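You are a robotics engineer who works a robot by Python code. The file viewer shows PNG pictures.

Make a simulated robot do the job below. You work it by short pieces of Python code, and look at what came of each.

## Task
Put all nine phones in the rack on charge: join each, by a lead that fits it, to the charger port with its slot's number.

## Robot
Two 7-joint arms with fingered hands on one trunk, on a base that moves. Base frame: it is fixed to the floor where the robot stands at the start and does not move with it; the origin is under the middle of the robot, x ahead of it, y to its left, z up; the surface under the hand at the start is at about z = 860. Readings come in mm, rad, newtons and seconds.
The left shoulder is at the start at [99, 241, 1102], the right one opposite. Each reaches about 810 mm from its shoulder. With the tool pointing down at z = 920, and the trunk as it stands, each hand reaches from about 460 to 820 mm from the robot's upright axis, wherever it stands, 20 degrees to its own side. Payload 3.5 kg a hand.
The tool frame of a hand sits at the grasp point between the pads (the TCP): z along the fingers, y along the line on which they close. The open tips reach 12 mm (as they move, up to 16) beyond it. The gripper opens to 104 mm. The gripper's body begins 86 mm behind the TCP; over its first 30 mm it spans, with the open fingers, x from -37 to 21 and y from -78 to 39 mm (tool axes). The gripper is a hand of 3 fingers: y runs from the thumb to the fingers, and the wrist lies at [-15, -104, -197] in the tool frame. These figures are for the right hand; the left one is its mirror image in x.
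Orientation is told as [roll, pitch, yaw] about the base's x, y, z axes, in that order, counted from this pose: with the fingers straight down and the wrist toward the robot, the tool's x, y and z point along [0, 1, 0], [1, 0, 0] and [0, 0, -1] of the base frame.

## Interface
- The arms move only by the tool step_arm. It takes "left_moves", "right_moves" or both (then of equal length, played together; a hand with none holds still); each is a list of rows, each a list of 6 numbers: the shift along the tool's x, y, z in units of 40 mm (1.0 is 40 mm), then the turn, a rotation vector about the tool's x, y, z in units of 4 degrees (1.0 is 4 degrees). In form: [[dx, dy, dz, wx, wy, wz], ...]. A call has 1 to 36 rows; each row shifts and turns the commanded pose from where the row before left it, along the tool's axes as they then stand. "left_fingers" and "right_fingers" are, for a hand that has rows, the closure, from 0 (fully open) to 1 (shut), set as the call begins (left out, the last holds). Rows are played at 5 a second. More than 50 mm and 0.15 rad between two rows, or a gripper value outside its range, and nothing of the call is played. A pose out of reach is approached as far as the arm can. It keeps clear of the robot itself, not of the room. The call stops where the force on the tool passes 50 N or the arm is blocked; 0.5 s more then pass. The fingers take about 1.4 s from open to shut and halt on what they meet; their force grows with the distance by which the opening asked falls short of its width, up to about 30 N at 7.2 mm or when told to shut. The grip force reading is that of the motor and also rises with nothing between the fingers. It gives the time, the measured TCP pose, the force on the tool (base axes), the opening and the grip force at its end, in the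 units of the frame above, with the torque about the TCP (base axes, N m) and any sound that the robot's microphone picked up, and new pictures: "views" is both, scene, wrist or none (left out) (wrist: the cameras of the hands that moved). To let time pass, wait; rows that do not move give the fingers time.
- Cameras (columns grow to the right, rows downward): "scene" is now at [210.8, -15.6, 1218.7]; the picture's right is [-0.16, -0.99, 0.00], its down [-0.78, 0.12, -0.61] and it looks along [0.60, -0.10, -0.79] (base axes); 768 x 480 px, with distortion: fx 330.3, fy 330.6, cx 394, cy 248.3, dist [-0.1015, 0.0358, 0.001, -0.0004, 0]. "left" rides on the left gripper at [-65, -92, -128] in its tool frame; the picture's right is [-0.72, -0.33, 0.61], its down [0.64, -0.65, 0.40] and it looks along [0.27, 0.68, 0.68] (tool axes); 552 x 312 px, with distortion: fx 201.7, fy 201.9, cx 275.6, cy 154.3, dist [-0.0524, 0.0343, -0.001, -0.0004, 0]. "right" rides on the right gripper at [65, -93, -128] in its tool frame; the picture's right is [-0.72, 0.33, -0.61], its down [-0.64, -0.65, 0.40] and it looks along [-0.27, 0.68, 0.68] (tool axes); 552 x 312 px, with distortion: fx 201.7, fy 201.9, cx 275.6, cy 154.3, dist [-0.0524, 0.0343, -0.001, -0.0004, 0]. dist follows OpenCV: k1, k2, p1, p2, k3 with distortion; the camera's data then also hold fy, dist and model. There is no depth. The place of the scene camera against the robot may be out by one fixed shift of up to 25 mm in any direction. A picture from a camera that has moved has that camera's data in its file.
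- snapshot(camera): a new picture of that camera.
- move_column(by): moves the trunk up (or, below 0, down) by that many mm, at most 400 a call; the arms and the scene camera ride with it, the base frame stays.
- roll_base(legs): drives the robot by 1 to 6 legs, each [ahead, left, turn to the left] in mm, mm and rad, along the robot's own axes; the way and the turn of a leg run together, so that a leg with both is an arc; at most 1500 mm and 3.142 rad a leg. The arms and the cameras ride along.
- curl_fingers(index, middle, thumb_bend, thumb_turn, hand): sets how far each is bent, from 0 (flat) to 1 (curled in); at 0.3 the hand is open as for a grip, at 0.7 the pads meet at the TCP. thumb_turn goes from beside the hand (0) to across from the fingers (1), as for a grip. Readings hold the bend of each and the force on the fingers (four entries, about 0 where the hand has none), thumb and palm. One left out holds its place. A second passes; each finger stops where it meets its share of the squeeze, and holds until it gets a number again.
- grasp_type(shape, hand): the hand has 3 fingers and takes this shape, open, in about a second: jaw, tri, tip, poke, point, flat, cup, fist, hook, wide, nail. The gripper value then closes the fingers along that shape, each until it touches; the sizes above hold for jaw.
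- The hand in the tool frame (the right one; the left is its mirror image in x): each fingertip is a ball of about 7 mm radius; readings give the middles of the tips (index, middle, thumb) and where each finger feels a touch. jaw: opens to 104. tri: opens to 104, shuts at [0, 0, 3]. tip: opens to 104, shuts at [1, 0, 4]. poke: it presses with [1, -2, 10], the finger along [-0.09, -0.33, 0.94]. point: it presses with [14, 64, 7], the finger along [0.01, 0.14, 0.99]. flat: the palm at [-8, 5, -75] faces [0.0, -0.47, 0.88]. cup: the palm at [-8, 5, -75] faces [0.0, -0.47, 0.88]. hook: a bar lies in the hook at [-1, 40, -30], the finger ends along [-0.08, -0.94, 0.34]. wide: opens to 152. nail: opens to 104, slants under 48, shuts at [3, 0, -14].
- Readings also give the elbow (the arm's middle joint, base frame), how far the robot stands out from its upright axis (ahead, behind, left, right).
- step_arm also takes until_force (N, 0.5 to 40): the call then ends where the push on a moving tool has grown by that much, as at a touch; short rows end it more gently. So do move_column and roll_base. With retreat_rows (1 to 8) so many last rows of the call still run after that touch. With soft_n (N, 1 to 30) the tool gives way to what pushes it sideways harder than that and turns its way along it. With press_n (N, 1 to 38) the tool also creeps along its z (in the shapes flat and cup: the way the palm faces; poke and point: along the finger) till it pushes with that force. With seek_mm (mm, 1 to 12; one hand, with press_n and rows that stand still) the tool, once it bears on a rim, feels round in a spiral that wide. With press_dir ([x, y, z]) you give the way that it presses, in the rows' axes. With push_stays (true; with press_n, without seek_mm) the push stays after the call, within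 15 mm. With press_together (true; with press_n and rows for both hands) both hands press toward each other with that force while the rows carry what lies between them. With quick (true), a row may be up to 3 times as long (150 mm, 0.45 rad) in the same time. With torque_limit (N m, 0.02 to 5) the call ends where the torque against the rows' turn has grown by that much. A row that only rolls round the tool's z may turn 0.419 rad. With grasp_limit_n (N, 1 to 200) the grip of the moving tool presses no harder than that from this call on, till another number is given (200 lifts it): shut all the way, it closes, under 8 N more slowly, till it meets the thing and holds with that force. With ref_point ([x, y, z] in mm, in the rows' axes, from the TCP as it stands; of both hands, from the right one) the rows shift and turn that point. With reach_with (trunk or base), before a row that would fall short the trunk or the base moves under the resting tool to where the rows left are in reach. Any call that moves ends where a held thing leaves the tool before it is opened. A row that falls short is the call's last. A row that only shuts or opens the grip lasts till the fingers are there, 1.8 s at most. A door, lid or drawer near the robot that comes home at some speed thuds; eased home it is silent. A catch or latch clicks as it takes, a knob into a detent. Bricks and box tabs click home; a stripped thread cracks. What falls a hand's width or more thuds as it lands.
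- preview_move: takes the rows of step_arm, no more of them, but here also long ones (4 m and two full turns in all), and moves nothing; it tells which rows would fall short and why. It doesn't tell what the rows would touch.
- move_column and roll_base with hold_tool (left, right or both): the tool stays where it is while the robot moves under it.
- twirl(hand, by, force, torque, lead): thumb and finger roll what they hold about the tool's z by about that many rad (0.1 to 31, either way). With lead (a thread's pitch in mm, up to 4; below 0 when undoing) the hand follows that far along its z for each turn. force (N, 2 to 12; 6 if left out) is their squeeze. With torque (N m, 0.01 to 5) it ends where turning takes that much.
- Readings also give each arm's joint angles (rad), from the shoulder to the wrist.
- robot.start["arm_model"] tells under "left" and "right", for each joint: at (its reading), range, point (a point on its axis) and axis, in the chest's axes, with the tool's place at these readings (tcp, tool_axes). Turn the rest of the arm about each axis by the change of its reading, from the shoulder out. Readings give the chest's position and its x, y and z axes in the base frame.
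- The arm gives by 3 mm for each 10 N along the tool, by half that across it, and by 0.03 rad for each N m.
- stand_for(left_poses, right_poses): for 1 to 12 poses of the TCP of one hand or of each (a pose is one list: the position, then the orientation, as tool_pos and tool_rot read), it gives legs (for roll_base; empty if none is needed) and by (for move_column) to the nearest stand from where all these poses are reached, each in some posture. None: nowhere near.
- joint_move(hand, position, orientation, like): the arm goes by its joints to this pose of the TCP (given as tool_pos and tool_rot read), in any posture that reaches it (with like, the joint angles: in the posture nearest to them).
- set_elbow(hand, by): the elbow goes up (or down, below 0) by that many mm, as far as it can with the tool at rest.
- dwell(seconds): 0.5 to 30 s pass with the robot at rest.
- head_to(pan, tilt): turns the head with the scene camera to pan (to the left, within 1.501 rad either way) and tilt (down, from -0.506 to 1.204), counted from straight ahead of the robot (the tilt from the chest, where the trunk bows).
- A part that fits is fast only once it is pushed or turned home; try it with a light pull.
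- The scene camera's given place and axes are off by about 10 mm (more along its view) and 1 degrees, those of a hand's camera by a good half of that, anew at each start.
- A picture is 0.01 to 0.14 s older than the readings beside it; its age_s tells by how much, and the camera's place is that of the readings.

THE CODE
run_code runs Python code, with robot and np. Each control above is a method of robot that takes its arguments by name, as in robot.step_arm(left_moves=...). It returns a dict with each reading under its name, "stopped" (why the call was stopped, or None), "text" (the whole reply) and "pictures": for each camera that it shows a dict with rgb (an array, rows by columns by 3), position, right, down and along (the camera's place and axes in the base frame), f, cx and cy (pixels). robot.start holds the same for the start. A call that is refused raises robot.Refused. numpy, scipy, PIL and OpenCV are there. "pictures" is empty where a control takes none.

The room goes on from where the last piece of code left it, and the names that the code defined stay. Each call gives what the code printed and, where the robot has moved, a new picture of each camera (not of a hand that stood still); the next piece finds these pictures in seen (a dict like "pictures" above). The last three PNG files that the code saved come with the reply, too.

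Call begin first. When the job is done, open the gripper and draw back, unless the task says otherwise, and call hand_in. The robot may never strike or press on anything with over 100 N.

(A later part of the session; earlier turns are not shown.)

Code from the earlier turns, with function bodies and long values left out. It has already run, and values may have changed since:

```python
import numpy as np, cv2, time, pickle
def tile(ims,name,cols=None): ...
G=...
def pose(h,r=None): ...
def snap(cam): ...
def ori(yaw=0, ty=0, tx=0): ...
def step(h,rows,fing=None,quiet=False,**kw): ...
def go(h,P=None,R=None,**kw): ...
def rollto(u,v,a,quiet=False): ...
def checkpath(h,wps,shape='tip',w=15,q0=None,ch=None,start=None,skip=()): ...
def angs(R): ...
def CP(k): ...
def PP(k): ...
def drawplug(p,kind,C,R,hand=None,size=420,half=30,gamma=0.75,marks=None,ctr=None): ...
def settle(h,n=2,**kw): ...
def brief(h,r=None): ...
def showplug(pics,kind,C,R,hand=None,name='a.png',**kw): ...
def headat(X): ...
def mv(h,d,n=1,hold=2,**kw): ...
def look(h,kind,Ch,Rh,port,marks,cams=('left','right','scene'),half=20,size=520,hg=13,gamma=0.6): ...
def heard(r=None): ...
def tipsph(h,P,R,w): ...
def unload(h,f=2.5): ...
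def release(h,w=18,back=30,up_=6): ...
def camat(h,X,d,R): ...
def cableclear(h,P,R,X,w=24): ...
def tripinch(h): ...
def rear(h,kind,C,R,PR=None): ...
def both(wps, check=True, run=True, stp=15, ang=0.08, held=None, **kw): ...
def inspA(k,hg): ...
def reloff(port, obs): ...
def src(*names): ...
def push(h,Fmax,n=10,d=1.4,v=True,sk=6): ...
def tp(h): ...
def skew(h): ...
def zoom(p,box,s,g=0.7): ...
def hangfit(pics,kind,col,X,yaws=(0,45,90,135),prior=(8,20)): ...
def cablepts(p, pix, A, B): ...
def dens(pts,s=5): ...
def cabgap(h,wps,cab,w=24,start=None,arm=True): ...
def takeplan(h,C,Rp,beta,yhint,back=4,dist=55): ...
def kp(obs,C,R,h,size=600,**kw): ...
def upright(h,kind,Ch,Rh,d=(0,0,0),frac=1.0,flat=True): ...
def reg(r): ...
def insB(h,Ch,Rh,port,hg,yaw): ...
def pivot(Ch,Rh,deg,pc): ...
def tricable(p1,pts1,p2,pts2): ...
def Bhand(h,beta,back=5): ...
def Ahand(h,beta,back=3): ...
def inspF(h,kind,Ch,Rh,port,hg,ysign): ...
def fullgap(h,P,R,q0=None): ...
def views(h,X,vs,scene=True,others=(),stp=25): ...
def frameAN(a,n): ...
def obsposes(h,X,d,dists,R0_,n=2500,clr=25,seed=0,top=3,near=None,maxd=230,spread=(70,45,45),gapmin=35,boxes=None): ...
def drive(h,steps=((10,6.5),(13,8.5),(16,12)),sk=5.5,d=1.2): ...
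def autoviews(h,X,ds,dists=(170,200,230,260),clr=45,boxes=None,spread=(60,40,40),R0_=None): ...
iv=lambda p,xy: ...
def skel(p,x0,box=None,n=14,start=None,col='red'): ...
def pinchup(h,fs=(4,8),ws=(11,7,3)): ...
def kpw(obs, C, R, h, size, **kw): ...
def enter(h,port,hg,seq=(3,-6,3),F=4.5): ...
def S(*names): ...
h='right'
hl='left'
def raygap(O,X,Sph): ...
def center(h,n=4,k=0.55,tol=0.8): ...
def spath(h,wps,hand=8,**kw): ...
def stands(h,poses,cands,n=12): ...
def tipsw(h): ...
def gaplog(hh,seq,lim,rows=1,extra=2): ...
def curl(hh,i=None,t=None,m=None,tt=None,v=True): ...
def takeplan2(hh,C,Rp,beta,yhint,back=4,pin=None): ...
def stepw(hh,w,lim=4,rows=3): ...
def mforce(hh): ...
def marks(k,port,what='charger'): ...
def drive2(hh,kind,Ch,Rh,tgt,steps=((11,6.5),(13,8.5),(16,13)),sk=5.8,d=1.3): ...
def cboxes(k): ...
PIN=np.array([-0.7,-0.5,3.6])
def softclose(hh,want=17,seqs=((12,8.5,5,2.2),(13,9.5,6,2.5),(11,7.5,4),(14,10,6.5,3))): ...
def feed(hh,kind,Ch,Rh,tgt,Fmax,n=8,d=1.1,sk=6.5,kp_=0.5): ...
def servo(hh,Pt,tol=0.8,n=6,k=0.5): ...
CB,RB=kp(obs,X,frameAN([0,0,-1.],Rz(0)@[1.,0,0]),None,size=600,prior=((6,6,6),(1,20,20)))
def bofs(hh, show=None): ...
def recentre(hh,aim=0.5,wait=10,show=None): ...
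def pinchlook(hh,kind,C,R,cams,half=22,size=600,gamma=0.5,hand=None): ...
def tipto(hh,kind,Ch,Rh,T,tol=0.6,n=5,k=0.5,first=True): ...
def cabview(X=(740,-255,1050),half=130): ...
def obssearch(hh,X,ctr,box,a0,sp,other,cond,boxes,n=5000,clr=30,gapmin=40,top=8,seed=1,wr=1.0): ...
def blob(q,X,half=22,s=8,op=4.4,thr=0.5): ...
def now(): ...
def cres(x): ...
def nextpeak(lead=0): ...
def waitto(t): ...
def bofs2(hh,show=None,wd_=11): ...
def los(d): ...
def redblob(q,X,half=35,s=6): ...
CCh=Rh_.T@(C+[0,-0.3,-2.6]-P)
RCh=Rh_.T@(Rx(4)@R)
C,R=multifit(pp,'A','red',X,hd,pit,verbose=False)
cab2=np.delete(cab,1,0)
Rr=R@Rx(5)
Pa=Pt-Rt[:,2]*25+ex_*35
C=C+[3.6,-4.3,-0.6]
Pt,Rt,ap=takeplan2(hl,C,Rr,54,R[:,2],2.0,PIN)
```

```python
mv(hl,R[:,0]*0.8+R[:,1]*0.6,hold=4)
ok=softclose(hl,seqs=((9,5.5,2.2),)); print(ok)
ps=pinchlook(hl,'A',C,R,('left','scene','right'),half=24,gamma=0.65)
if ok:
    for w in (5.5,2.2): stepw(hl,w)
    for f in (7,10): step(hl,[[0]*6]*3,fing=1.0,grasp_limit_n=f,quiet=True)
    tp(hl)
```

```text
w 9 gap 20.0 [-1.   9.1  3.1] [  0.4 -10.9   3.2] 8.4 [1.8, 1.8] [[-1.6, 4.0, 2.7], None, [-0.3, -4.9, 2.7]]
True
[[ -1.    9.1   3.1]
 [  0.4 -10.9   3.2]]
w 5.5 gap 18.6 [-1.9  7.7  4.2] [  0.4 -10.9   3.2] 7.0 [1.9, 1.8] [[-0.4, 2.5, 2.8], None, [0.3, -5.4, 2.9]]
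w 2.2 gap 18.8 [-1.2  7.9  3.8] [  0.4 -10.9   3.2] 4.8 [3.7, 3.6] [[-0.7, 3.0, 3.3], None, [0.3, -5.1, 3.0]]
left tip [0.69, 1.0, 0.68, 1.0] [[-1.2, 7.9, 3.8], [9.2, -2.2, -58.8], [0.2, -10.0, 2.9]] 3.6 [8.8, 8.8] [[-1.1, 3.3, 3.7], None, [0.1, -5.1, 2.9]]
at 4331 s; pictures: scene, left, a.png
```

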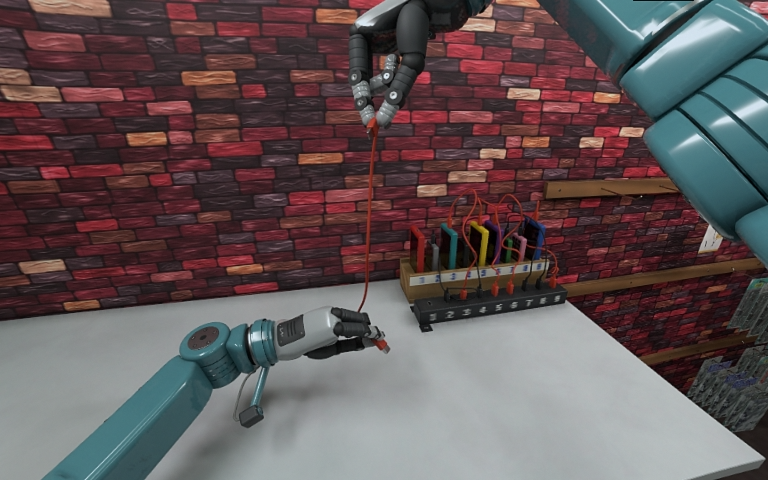

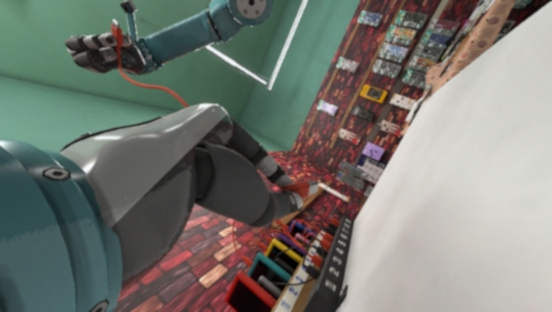

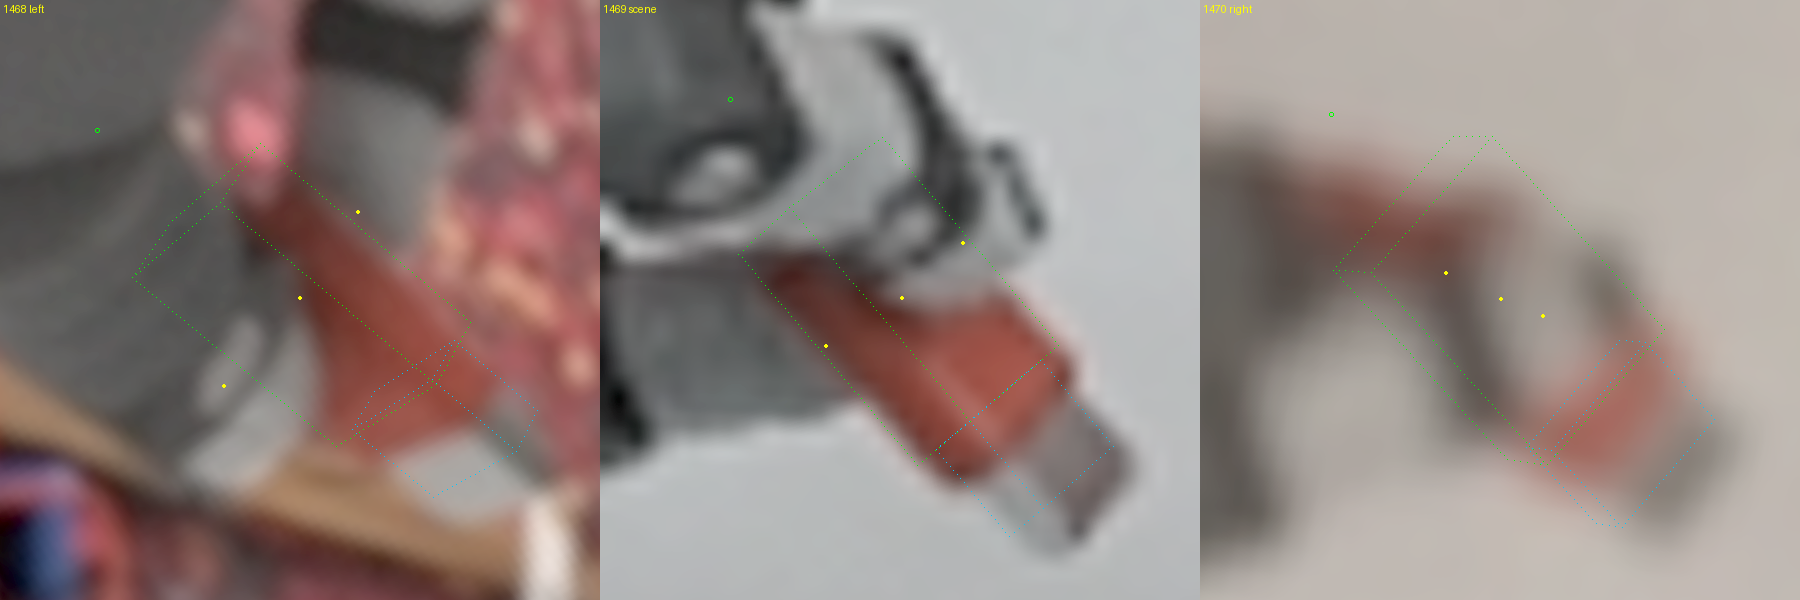

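```python
P,Rh_=pose(hl); CAh=Rh_.T@(C+R[:,0]*3.3-P); RAh=Rh_.T@R; print(CAh,RAh.round(2))
wps=[(((510,50,1010),ori(-90,25,-30)),((480,-50,1220),ori(65,5,0))),(((510,70,1020),ori(-85,42,-10)),((500,-100,1060),ori(85,-33,0)))]
both(wps,stp=10); tp(hl); tp(h)
headat((510,-10,1030)); settle(hl,2)
G.shift={}; pb=[snap(c) for c in ('left','right','scene')]
showplug(pb,'A',CAh,RAh,hl,half=26,size=600,gamma=0.65); showplug(pb,'C',CCh,RCh,h,half=26,size=600,gamma=0.65,name='b.png')
```

```text
[-3.46 -0.69  5.48] [[-0.81  0.59  0.06]
 [-0.   -0.1   1.  ]
 [ 0.59  0.8   0.08]]
{'gap': 95.4, 'len': 288, 'err': 0.2, 'clr': (56.3, 'table', 52, 'left')}
t4336 l P[ 510.7   69.4 1020.9] F[-0.1  0.2  1.1] w3.5 ff(8.8, 0.0, 8.7) | stops so far: 1 err 1.3
t4336 r P[ 499.  -102.9 1061.6] F[0.1 0.8 0.2] w0.2 ff(7.9, 0.0, 7.9) | stops so far: 1 err 3.5
left tip [0.69, 1.0, 0.68, 1.0] [[-1.2, 7.9, 3.8], [9.2, -2.2, -58.8], [0.2, -10.0, 2.9]] 3.5 [8.8, 8.7] [[-1.2, 3.9, 4.3], None, [-0.8, -4.3, 2.6]]
right tip [0.69, 1.0, 0.7, 1.0] [[0.9, 6.9, 4.2], [-9.1, -2.6, -58.3], [0.1, -6.7, 3.1]] 0.2 [7.9, 7.9] [[0.8, 4.6, 4.2], None, [1.2, -1.5, 2.9]]
at 4338 s; pictures: scene, right, left, a.png, b.png
```

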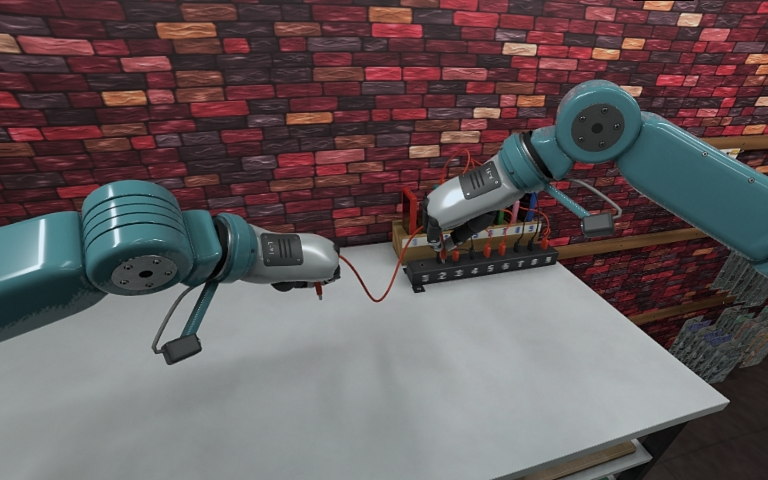

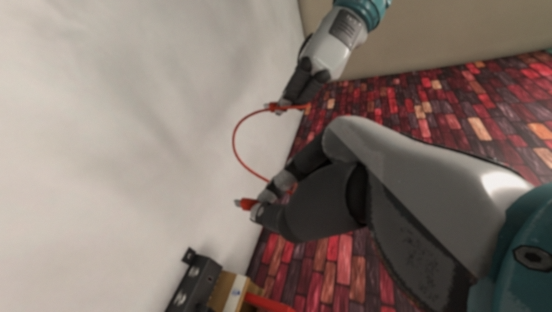

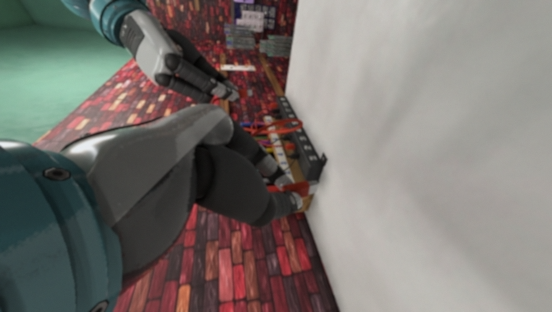

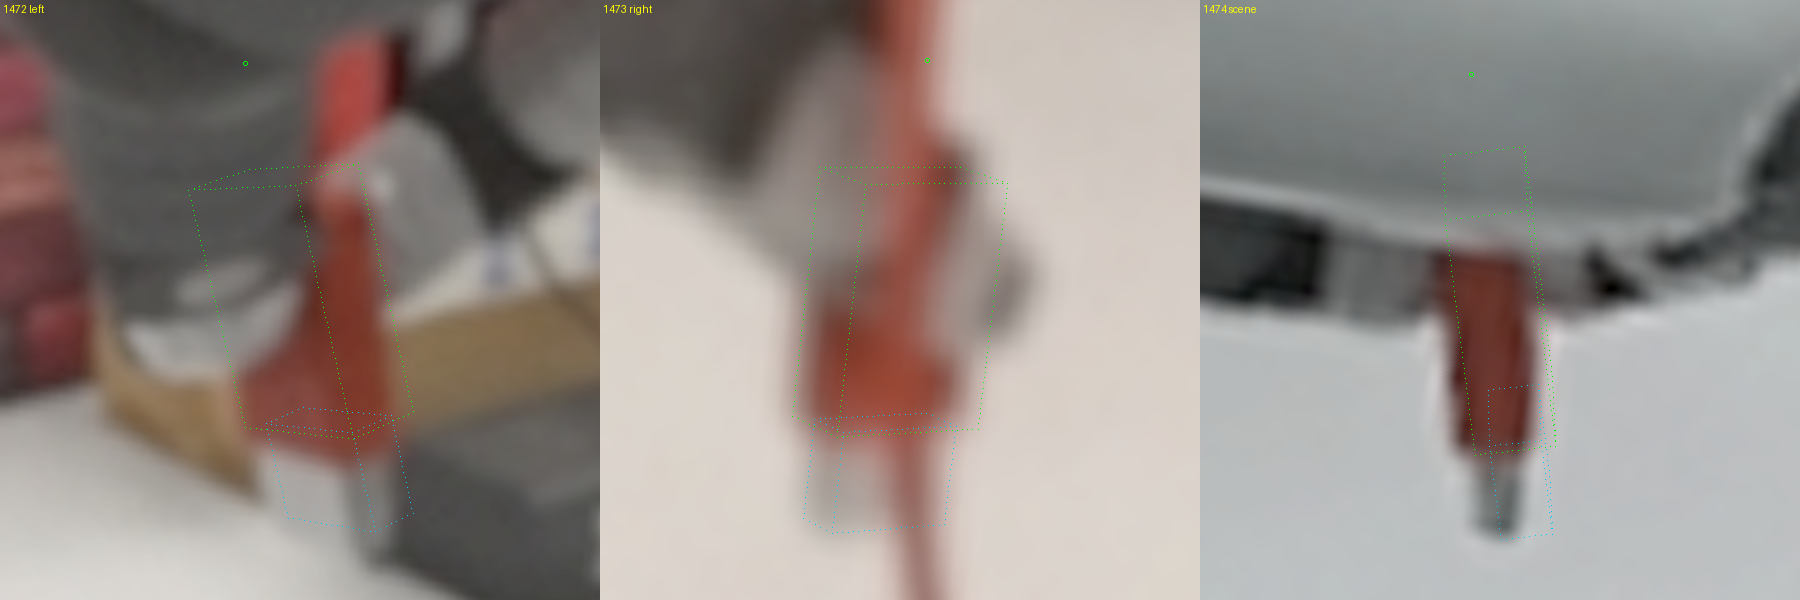

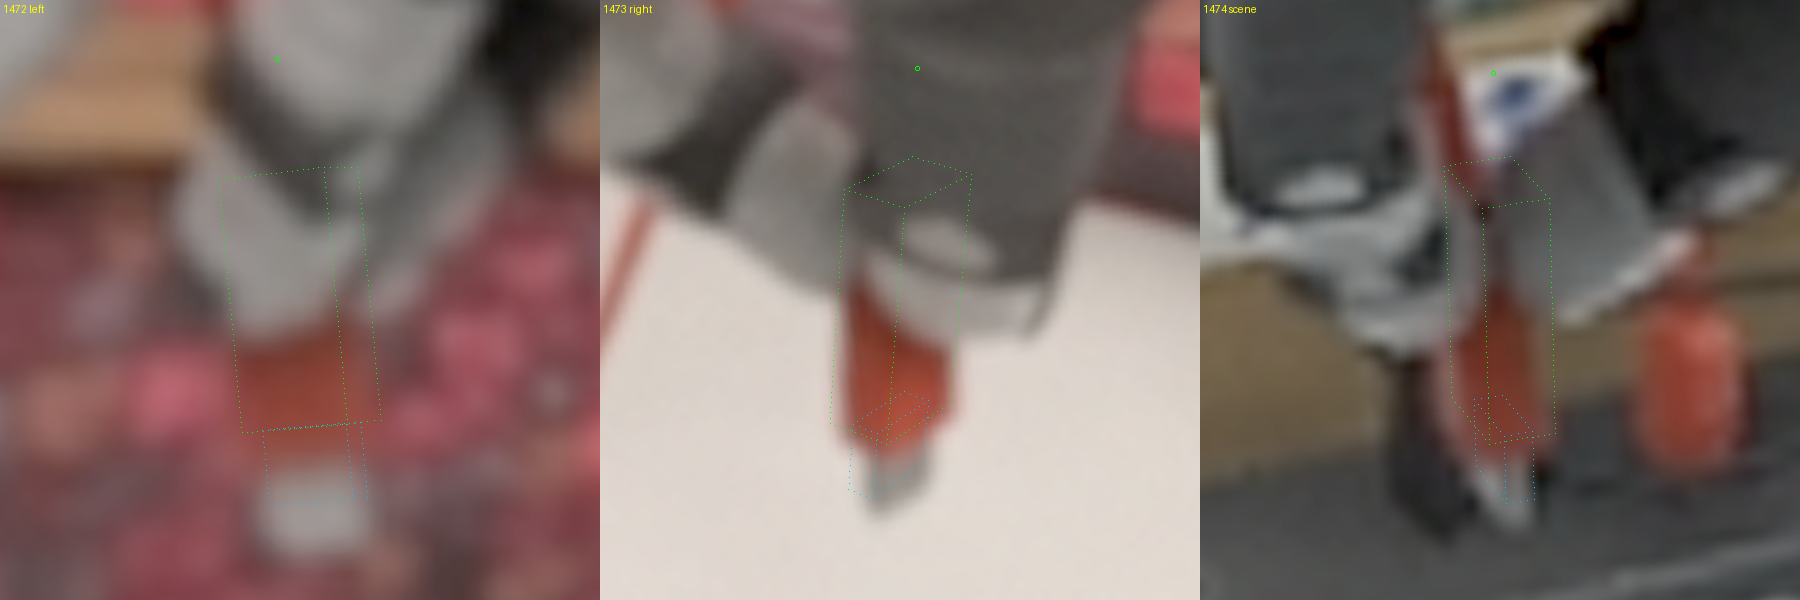

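```python
obs=[(pb[0],(313,555),(17.5,0,0)),(pb[0],(305,465),(11,0,0)),(pb[1],(878,517),(17.5,-4.1,0)),(pb[1],(928,485),(17.5,4.1,-1.2)),(pb[1],(868,455),(11,-5.25,0)),(pb[1],(955,415),(11,5.25,-3)),
(pb[2],(1517,527),(17.5,-4.1,0)),(pb[2],(1520,462),(11,-5.25,0)),(pb[2],(1460,130),(-18,0,0))]
CCh,RCh=kpw(obs,CCh,RCh,h,600,prior=((5,3,2),(6,15,15)))
showplug(pb,'C',CCh,RCh,h,half=26,size=600,gamma=0.65,name='b.png')
showplug(pb,'A',CAh,RAh,hl,half=26,size=600,gamma=0.65)
obs=[(pb[0],(372,555),(20,-6,0)),(pb[0],(265,515),(20,6,2.25)),(pb[0],(240,440),(11,7.5,3.5)),(pb[0],(365,462),(11,-7.5,0)),(pb[0],(345,175),(-11,-7.5,0)),
(pb[2],(1497,540),(20,-6,0)),(pb[2],(1493,458),(11,-7.5,0)),(pb[2],(1483,260),(-7,-7.5,0)),(pb[1],(825,535),(20,-6,-1)),(pb[1],(820,432),(11,-7.5,-2))]
CAh,RAh=kpw(obs,CAh,RAh,hl,600,prior=((5,3,2),(6,15,15)))
showplug(pb,'A',CAh,RAh,hl,half=26,size=600,gamma=0.65)
pc=[inspF(h,'C',CCh,RCh,PP(1),hg,1) for hg in (45,15,-7)]; pa=[inspF(hl,'A',CAh,RAh,CP(1),hg,-1) for hg in (30,-9)]
print(pc[1][0],angs(pc[1][1]),pa[1][0],angs(pa[1][1]))
cands=[(33,-130,0.1,0),(33,-130,0.2,0),(33,-160,0.15,0),(33,-160,0.15,-50)]
o=stands(h,pc,cands,n=5); print(); o=stands(hl,pa,cands,n=5)
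```

```text
kp change [ 3.2 -1.7  0.9 -4.3  3.8  1.4] rms 0.26 C [ 4.4  0.6 11.9] a [0.647, -0.057, 0.76]
world axes [[-0.138, -0.044, -0.989], [-0.99, 0.015, 0.138], [0.009, 0.999, -0.046]]
kp change [ 0.4 -0.3 -0.4  4.3  5.2  3.7] rms 0.50 C [-4.  -1.1  5.4] a [-0.769, -0.094, 0.632]
world axes [[-0.143, -0.03, -0.989], [0.989, -0.027, -0.142], [-0.022, -0.999, 0.033]]
[ 800.4  -144.99 1068.36] [ 83.16 -40.34  -4.29] [ 698.47 -144.91  914.14] [-84.48  50.25  -8.46]
(33, -130, 0.1, 0) (0.7, array([ 2.02,  0.3 , -1.45,  0.84,  1.77, -0.91, -1.1 ]))
(33, -130, 0.2, 0) (0.92, array([ 2.04,  0.52, -1.49,  1.06,  1.72, -0.89, -0.97]))
(33, -160, 0.15, 0) (0.73, array([ 2.13,  0.33, -1.7 ,  0.9 ,  1.94, -0.79, -1.04]))
(33, -160, 0.15, -50) (0.74, array([ 2.22,  0.34, -1.54,  0.92,  1.81, -0.94, -0.97]))

(33, -130, 0.1, 0) (0.67, array([ 1.8 ,  0.28, -1.65,  1.44,  1.07, -0.45, -0.46]))
(33, -130, 0.2, 0) (0.5, array([ 1.76,  0.11, -1.59,  1.28,  1.23, -0.45, -0.68]))
(33, -160, 0.15, 0) (0.66, array([ 1.6 ,  0.26, -1.36,  1.42,  1.13, -0.61, -0.78]))
(33, -160, 0.15, -50) (0.7, array([ 1.8 ,  0.3 , -1.4 ,  1.52,  1.16, -0.66, -0.65]))
at 4338 s; pictures: b.png, a.png
```

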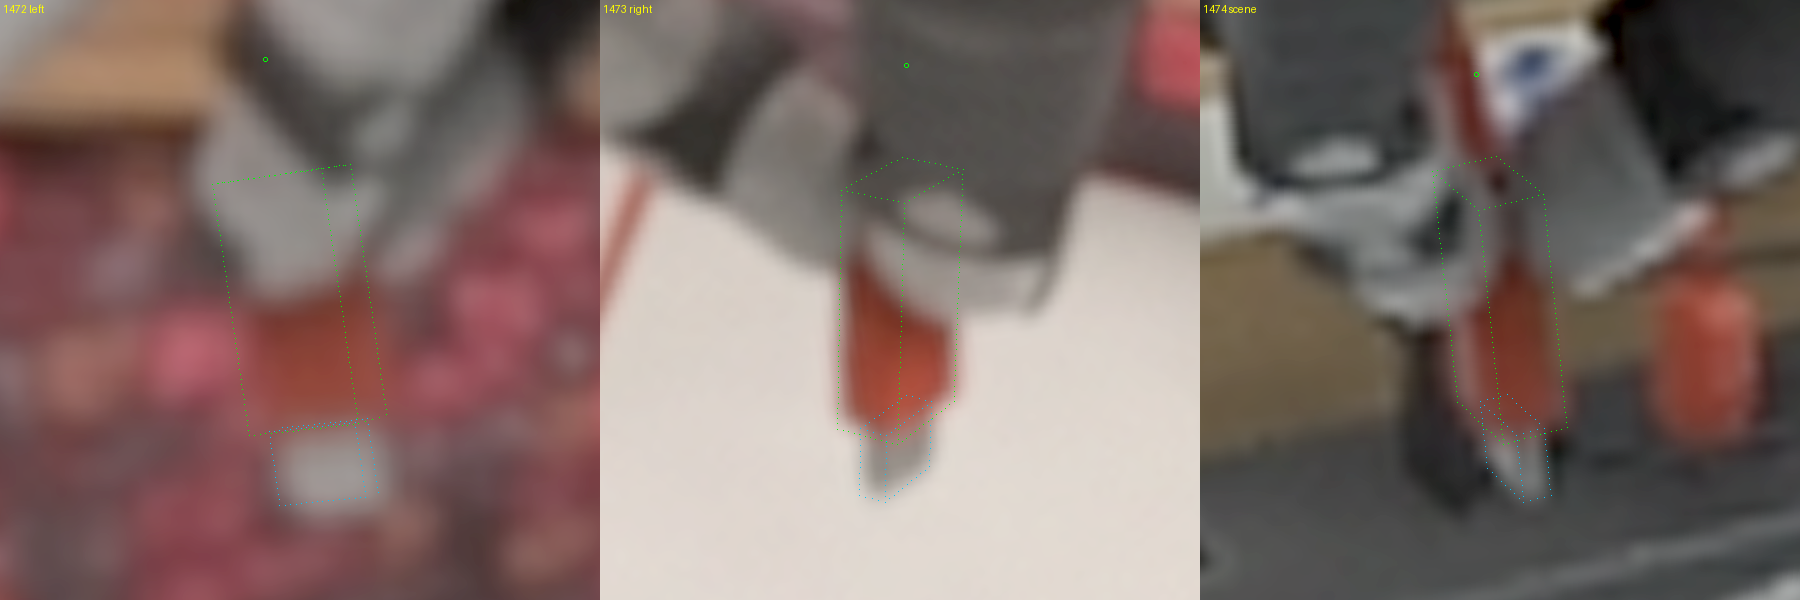

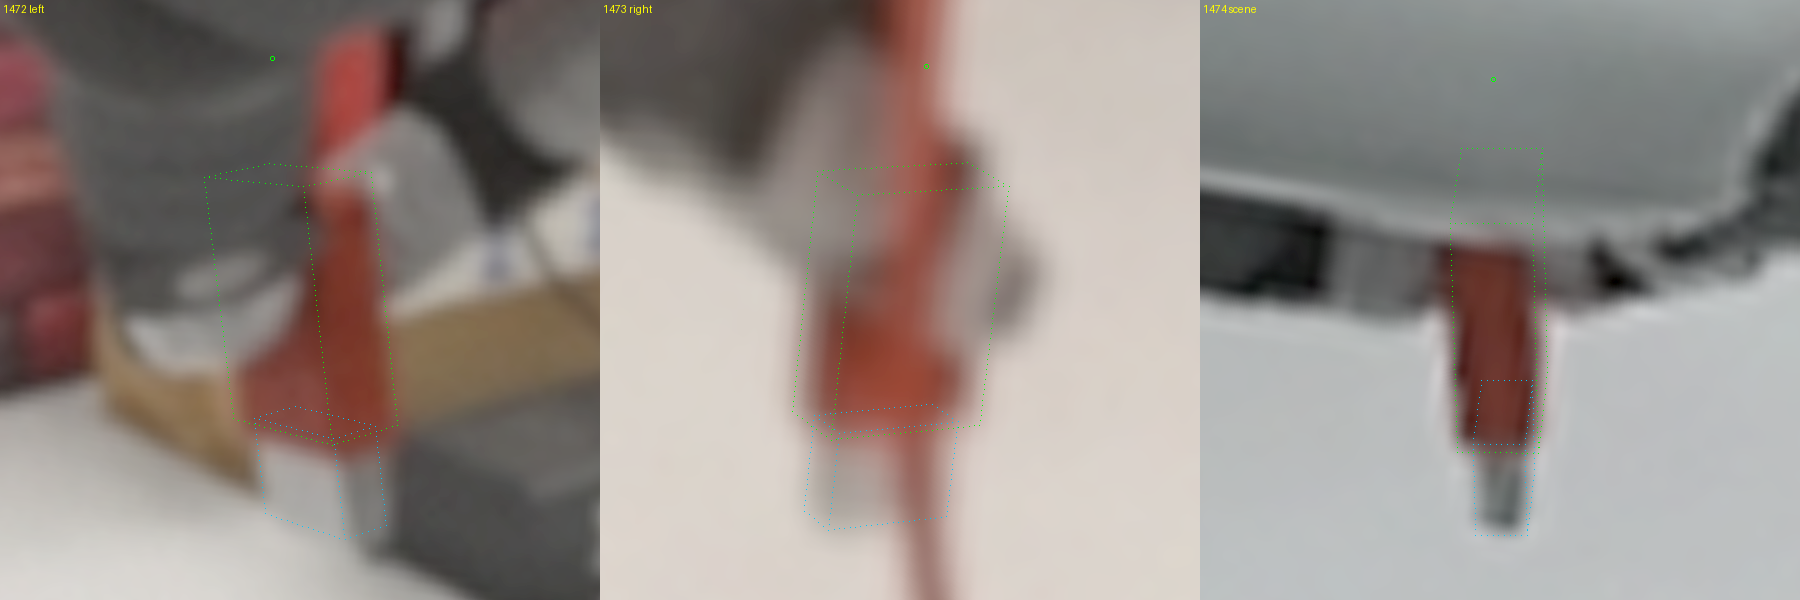

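```python
rollto(-25,-140,0.0); print(brief(hl),brief(h)); rollto(-25,-140,0.12)
both([(((540,20,1060),ori(-70,42,-10)),((530,-130,1090),ori(83,-38,-4)))],stp=12)
rollto(33,-140,0.12); headat((750,-190,1030)); tp(h); tp(hl)
pk=[snap('scene'),snap('left'),snap('right')]
tile([drawplug(q,None,np.array([750,-230,1020.]),RB,None,half=140,size=640,gamma=0.6) for q in pk],'a.png')
```

```text
base [ -28.42 -146.     -0.01] None
t4340 l P[ 555.1 -158.9 1020.4] F[-0.6 -0.3  0.1] w3.5 ff(8.8, 0.0, 8.8) | stops so far: 1 t4340 r P[ 544.5 -330.7 1060.6] F[ 0.1 -0.6  0.8] w1.0 ff(8.6, 0.0, 8.5) | stops so far: 1
base [ -24.11 -138.37    0.12] None
{'gap': 65.7, 'len': 172, 'err': 0, 'clr': (166.7, 'table', 36, 'left')}
t4344 l P[ 541.4   19.9 1060.8] F[ 0.3 -0.2 -0.1] w3.5 ff(8.7, 0.1, 8.8) | stops so far: 1 err 1.6
t4344 r P[ 532.1 -130.5 1089.9] F[0.4 0.1 0.9] w0.9 ff(8.2, 0.0, 8.2) | stops so far: 1 err 2.2
base [  36.79 -140.48    0.12] None
right tip [0.7, 1.0, 0.7, 1.0] [[2.4, 5.8, 4.1], [-9.1, -2.6, -58.3], [1.2, -6.9, 3.0]] 0.9 [8.5, 8.5] [[1.6, 4.2, 3.2], None, [0.8, -3.7, 3.1]]
left tip [0.69, 1.0, 0.68, 1.0] [[-1.2, 7.9, 3.8], [9.2, -2.2, -58.8], [0.2, -10.0, 2.9]] 3.5 [8.8, 8.8] [[-0.9, 4.4, 2.9], None, [-0.4, -3.9, 2.8]]
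at 4346 s; pictures: scene, right, left, a.png
```

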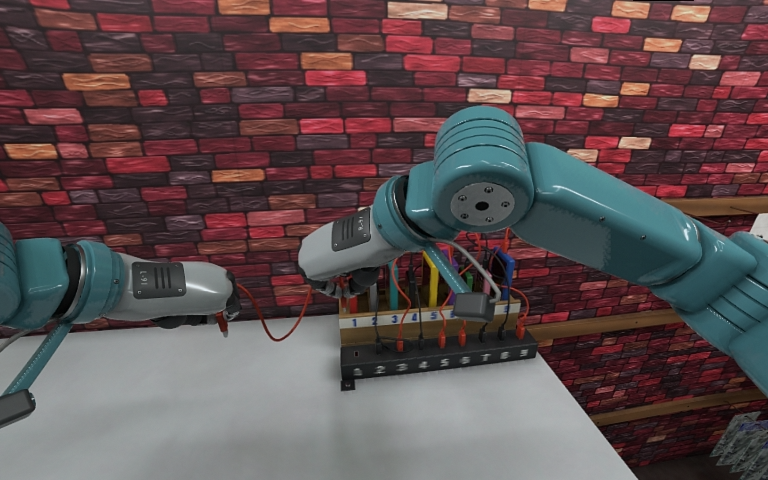

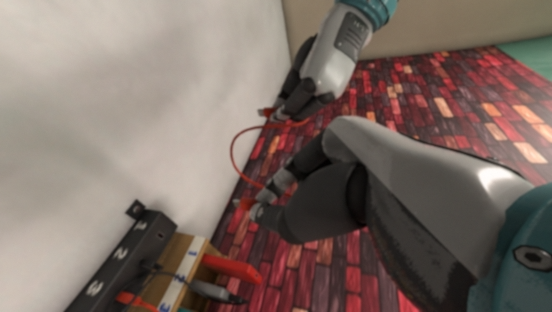

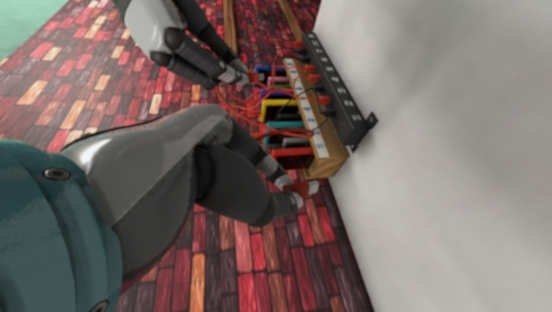

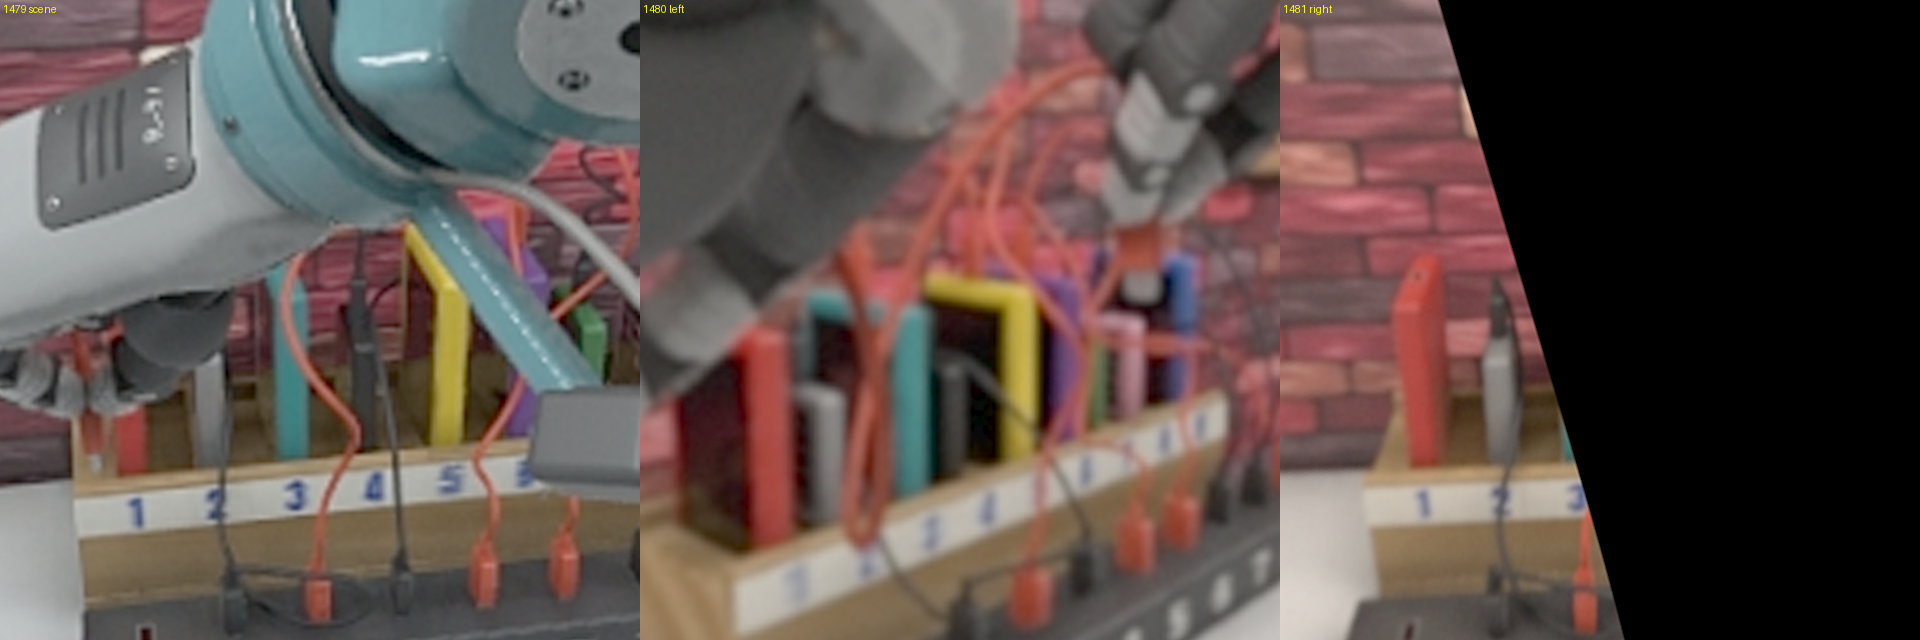

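```python
gp=lambda i: G.pics[i] if G.pics[i]['id']==i else [p for p in (G.pics if isinstance(G.pics,list) else G.pics.values()) if p['id']==i][0]
pL,pS=gp(1360),gp(1361); print(pL['cam'],pS['cam'])
Lp=[(328,150),(329,122),(345,97),(372,79),(400,74),(428,82),(447,108),(446,145),(430,180),(414,215),(411,255),(420,295)]
Sp=[(427,272),(429,252),(436,237),(447,229),(449,237),(445,250),(433,264),(422,277),(420,292),(426,308),(434,322),(436,330)]
c3=tricable(pL,Lp,pS,Sp); print(c3.round(0))
c3=np.r_[c3[:,:3],[[700,-220,930.]]]
for wps in ([(pc[0][0]+[-60,30,20],pc[0][1]),pc[0],pc[1],pc[2]],):
    print(cabgap(h,wps,c3,w=5))
S_=tipsph(h,*pc[2],5); D=np.linalg.norm(S_[:,None,:3]-dens(c3)[None],axis=2)-S_[:,None,3]; i=np.argsort(D.min(1))[:5]; print(i,D.min(1)[i].round(0),S_[i].round(0))
```

```text
left scene
[[ 797. -221. 1061.    0.]
 [ 801. -226. 1083.    0.]
 [ 819. -252. 1081.    0.]
 [ 789. -249. 1109.    0.]
 [ 769. -248. 1119.    2.]
 [ 755. -247. 1122.    1.]
 [ 746. -249. 1114.    0.]
 [ 739. -246. 1100.    0.]
 [ 734. -237. 1087.    0.]
 [ 726. -220. 1085.    0.]
 [ 717. -215. 1064.    0.]
 [ 704. -211. 1050.    0.]]
[(83.6, 36), (57.7, 36), (48.9, 36), (39.7, 12)]
[12 30 29 31 35] [40. 42. 42. 44. 45.] [[ 710. -201. 1167.   38.]
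 [ 749. -173. 1103.   14.]
 [ 740. -174. 1113.   14.]
 [ 757. -173. 1093.   13.]
 [ 782. -169. 1065.    9.]]
at 4346 s; pictures: none, as the robot has not moved
```

```python
port=PP(1)+[0,0,-1.3]
p0=inspF(h,'C',CCh,RCh,port,40,1)
wps=[(((700,20,1070),ori(-62,44,-14)),((720,-120,1110),p0[1])),(((795,0,1062),ori(-50,48,-20)),p0)]
both(wps,stp=10); print(mforce(h),mforce(hl)); tp(h)
tipto(h,'C',CCh,RCh,port+[0,0,14])
ps=look(h,'C',CCh,RCh,port,marks(1,port,'phone'),half=26,size=600,hg=18)
```

```text
{'gap': 54.9, 'len': 153, 'err': 0.4, 'clr': (64.9, 'phones', 28, 'right')}
t4352 l P[ 795.7   -0.8 1061.1] F[ 0.3  0.7 -0.4] w3.5 ff(8.8, 0.0, 8.8) | stops so far: 1 err 1.4
t4352 r P[ 800.  -144.9 1092.2] F[-0.3  0.1  0.4] w0.9 ff(8.4, 0.2, 8.5) | stops so far: 1 err 0.4
[-0.34  0.11  0.4 ] [ 0.32  0.71 -0.4 ]
right tip [0.7, 1.0, 0.7, 1.0] [[2.4, 5.8, 4.1], [-9.1, -2.6, -58.3], [1.2, -6.9, 3.0]] 0.9 [8.4, 8.5] [[1.2, 3.7, 4.0], None, [0.8, -3.7, 2.7]]
tip err [-0.1  0.3  0.4] [-0.2  1.2 -0.1]
ids [1482, 1483, 1484] tip-port [-0.14  0.3  14.35]
at 4356 s; pictures: scene, right, left, a.png
```

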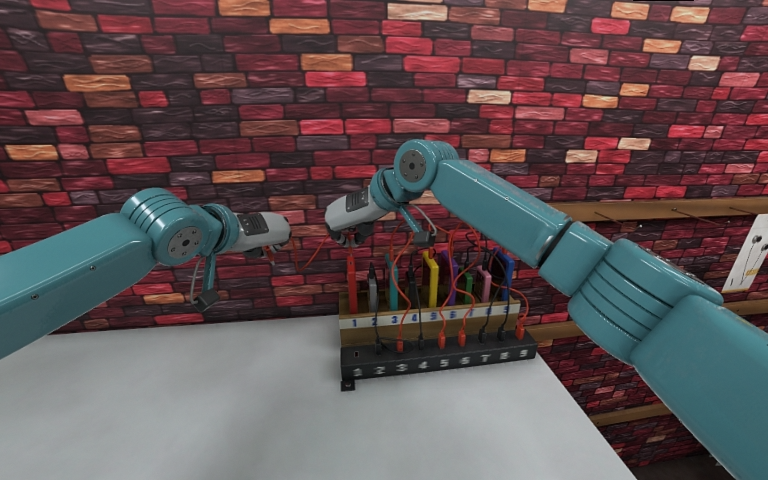

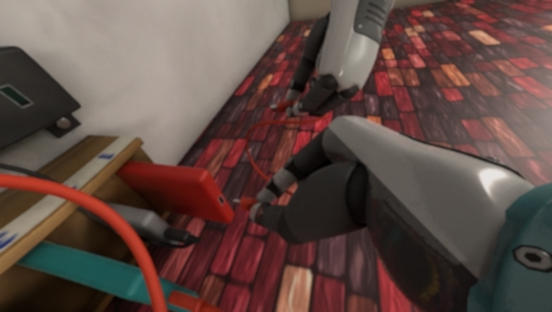

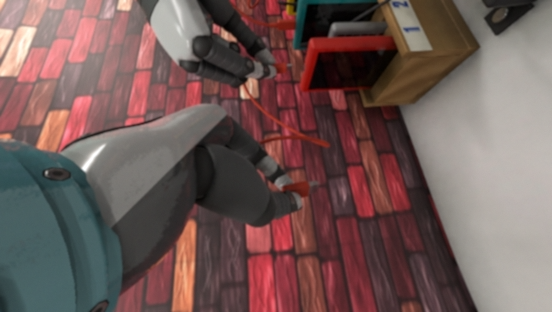

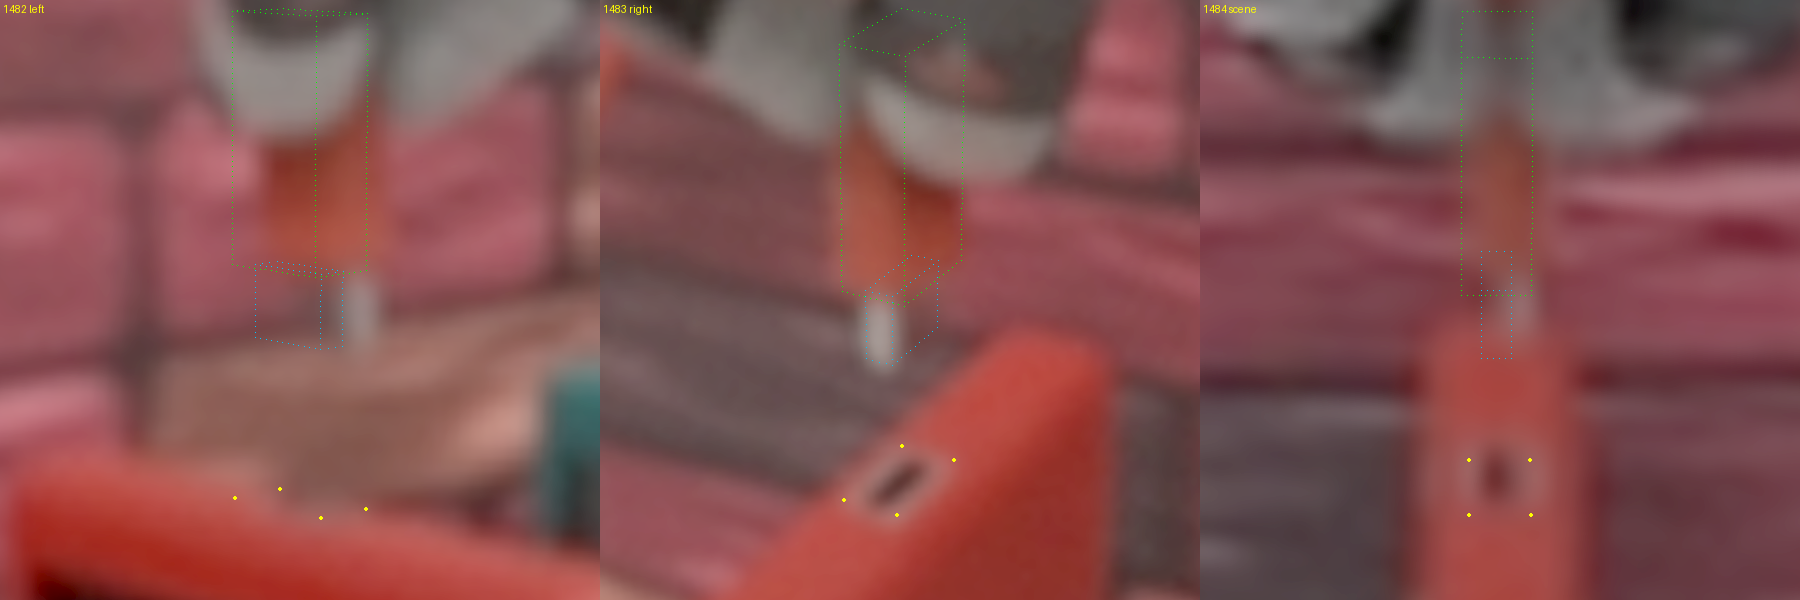

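```python
obs=[(ps[0],(360,348),(17.5,-4.1,0)),(ps[0],(365,275),(11,-5.25,0)),(ps[0],(268,265),(11,5.25,3)),(ps[0],(380,120),(-2,-5.25,-3)),
(ps[1],(880,370),(17.5,-4.1,0)),(ps[1],(872,297),(11,-5.25,0)),(ps[1],(962,255),(11,5.25,-3)),(ps[1],(838,160),(-1,-5.25,3)),
(ps[2],(1516,347),(17.5,-4.1,0)),(ps[2],(1512,280),(11,-5.25,0)),(ps[2],(1503,130),(-3,-5.25,0))]
CCh,RCh=kpw(obs,CCh,RCh,h,600,prior=((3,3,2),(5,15,15)))
showplug(ps,'C',CCh,RCh,h,half=26,size=600,name='b.png')
p1=inspF(h,'C',CCh,RCh,port,12,1); print(angs(p1[1]),checkpath(h,[p1,inspF(h,'C',CCh,RCh,port,-6,1)]),cabgap(h,[inspF(h,'C',CCh,RCh,port,-6,1)],c3,w=5))
go(h,*p1,stp=4,until_force=3); tipto(h,'C',CCh,RCh,port+[0,0,5])
ps=look(h,'C',CCh,RCh,port,marks(1,port,'phone'),half=22,size=600,hg=12)
```

```text
kp change [-0.8  1.2 -0.7  1.8  3.3  1.2] rms 0.23 C [ 4.8 -0.1 10.5] a [0.658, -0.116, 0.744]
world axes [[-0.021, -0.055, -0.998], [-0.999, 0.033, 0.019], [0.032, 0.998, -0.056]]
[ 81.98 -41.15  -8.83] {'hand': (18.6, 'phones', 36), 'arm': (143.3, 'phones', 13), 'err': np.float64(0.0), 'jump': np.float64(0.06), 'q': array([ 1.72,  0.35, -1.12,  0.98,  1.46, -0.89, -1.09])} [(30.3, 12)]
t4356 r P[ 802.8 -144.6 1062.2] F[-0.3  1.1 -0.4] w0.9 ff(8.5, 0.0, 8.4) | stops so far: 1 err 1.7 mm 0.4 deg
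tip err [-0.2 -0.5  1.5] [0.4 0.6 0. ]
ids [1485, 1486, 1487] tip-port [-0.15 -0.49  6.49]
at 4362 s; pictures: scene, right, b.png, a.png
```

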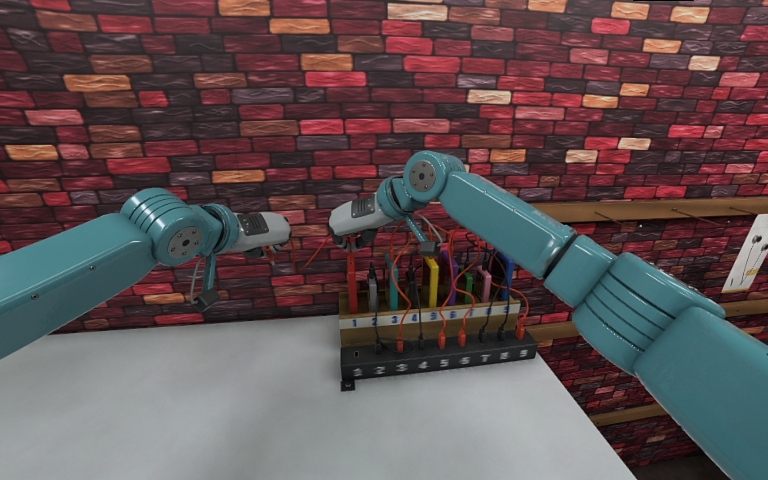

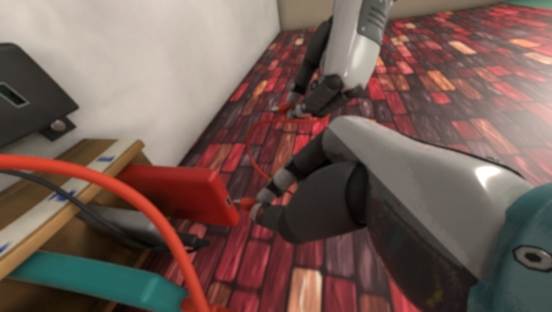

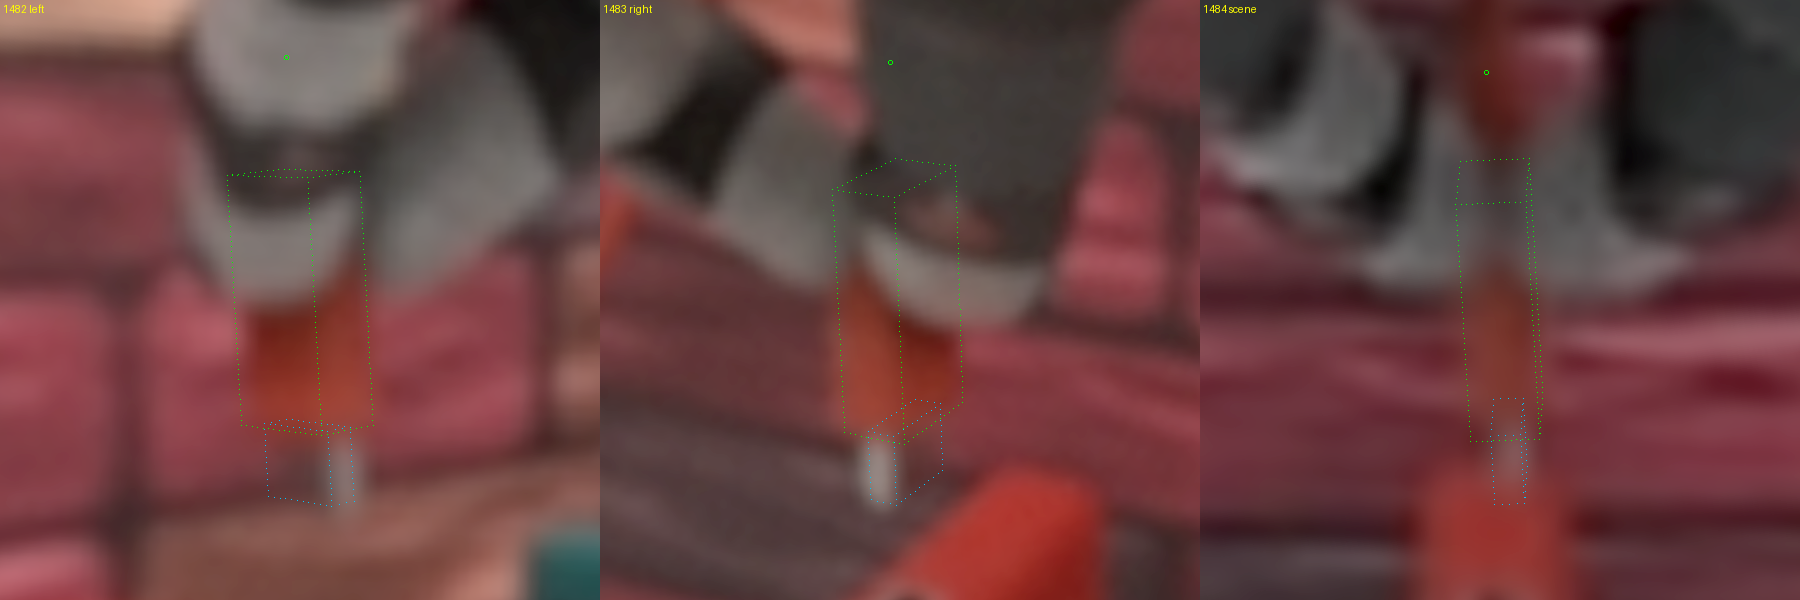

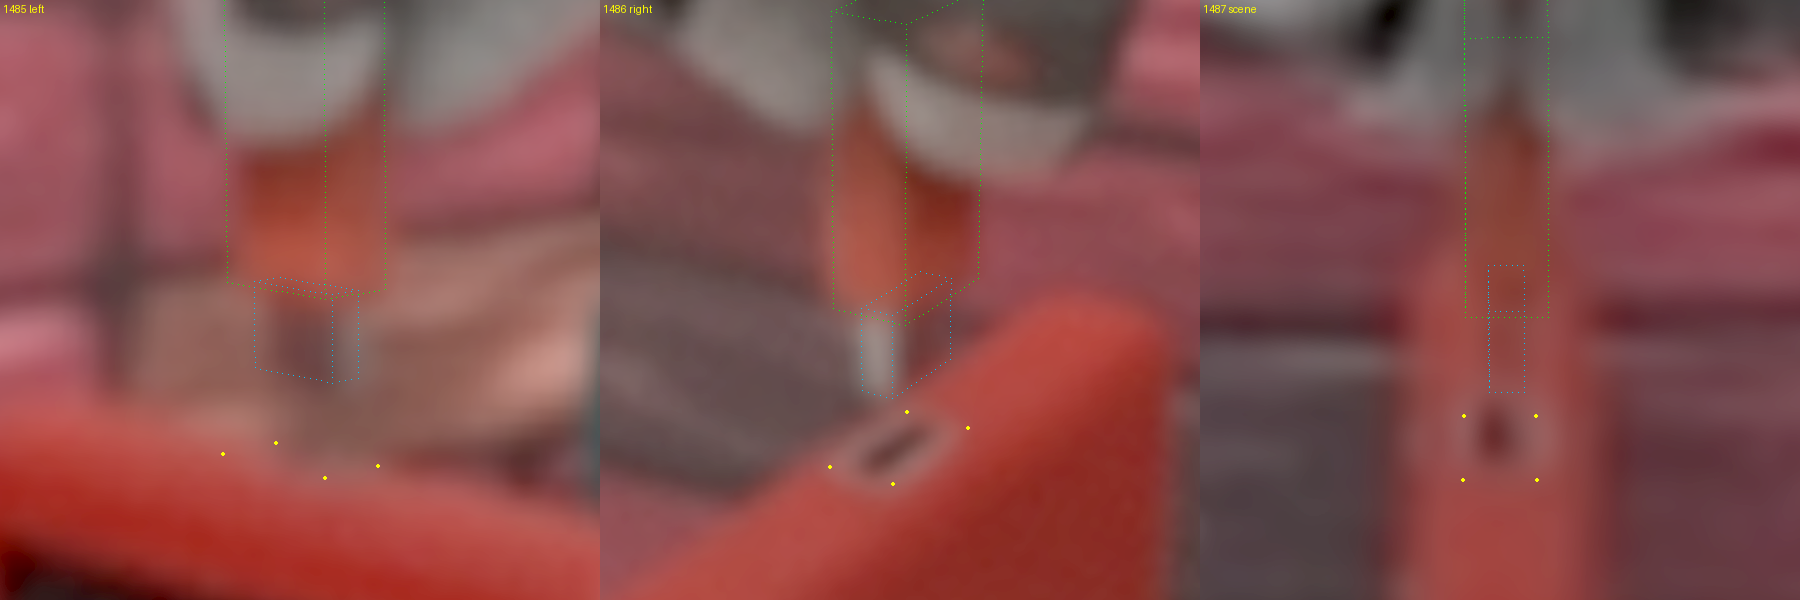

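```python
tgt=port+[0.6,0.7,0]
tipto(h,'C',CCh,RCh,tgt+[0,0,2.5],first=False,tol=0.5)
feed(h,'C',CCh,RCh,tgt,3.5,n=9,d=1.0)
ps=look(h,'C',CCh,RCh,port,marks(1,port,'phone'),half=20,size=600,hg=10); tp(h)
```

```text
tip err [-0.1 -0.1 -1. ] [ 0.2  0.7 -1.3]
(-0.3,-1.4,1.4) F(-0.2,0.0,0.3) sk-1.5 | (-0.7,0.0,0.9) F(0.1,-0.1,1.0) sk-1.5 | (-0.4,-0.2,-0.5) F(-0.2,-0.1,1.8) sk-1.5 | (-0.3,-0.4,-0.5) F(-0.0,-0.3,2.2) sk-1.5 | (-0.8,0.0,-0.4) F(-0.1,-0.1,2.9) sk-1.5 | (-0.5,0.5,-1.6) F(-0.4,-0.4,3.6) sk-1.4 grip [8.8, 9.2] 
ids [1488, 1489, 1490] tip-port [ 0.14  1.16 -1.59]
right tip [0.7, 1.0, 0.7, 1.0] [[1.2, 6.5, 4.5], [-9.1, -2.6, -58.3], [-0.2, -7.1, 3.2]] 0.4 [8.8, 9.2] [[1.6, 4.9, 4.2], None, [1.5, -2.0, 3.0]]
at 4370 s; pictures: scene, right, a.png
```

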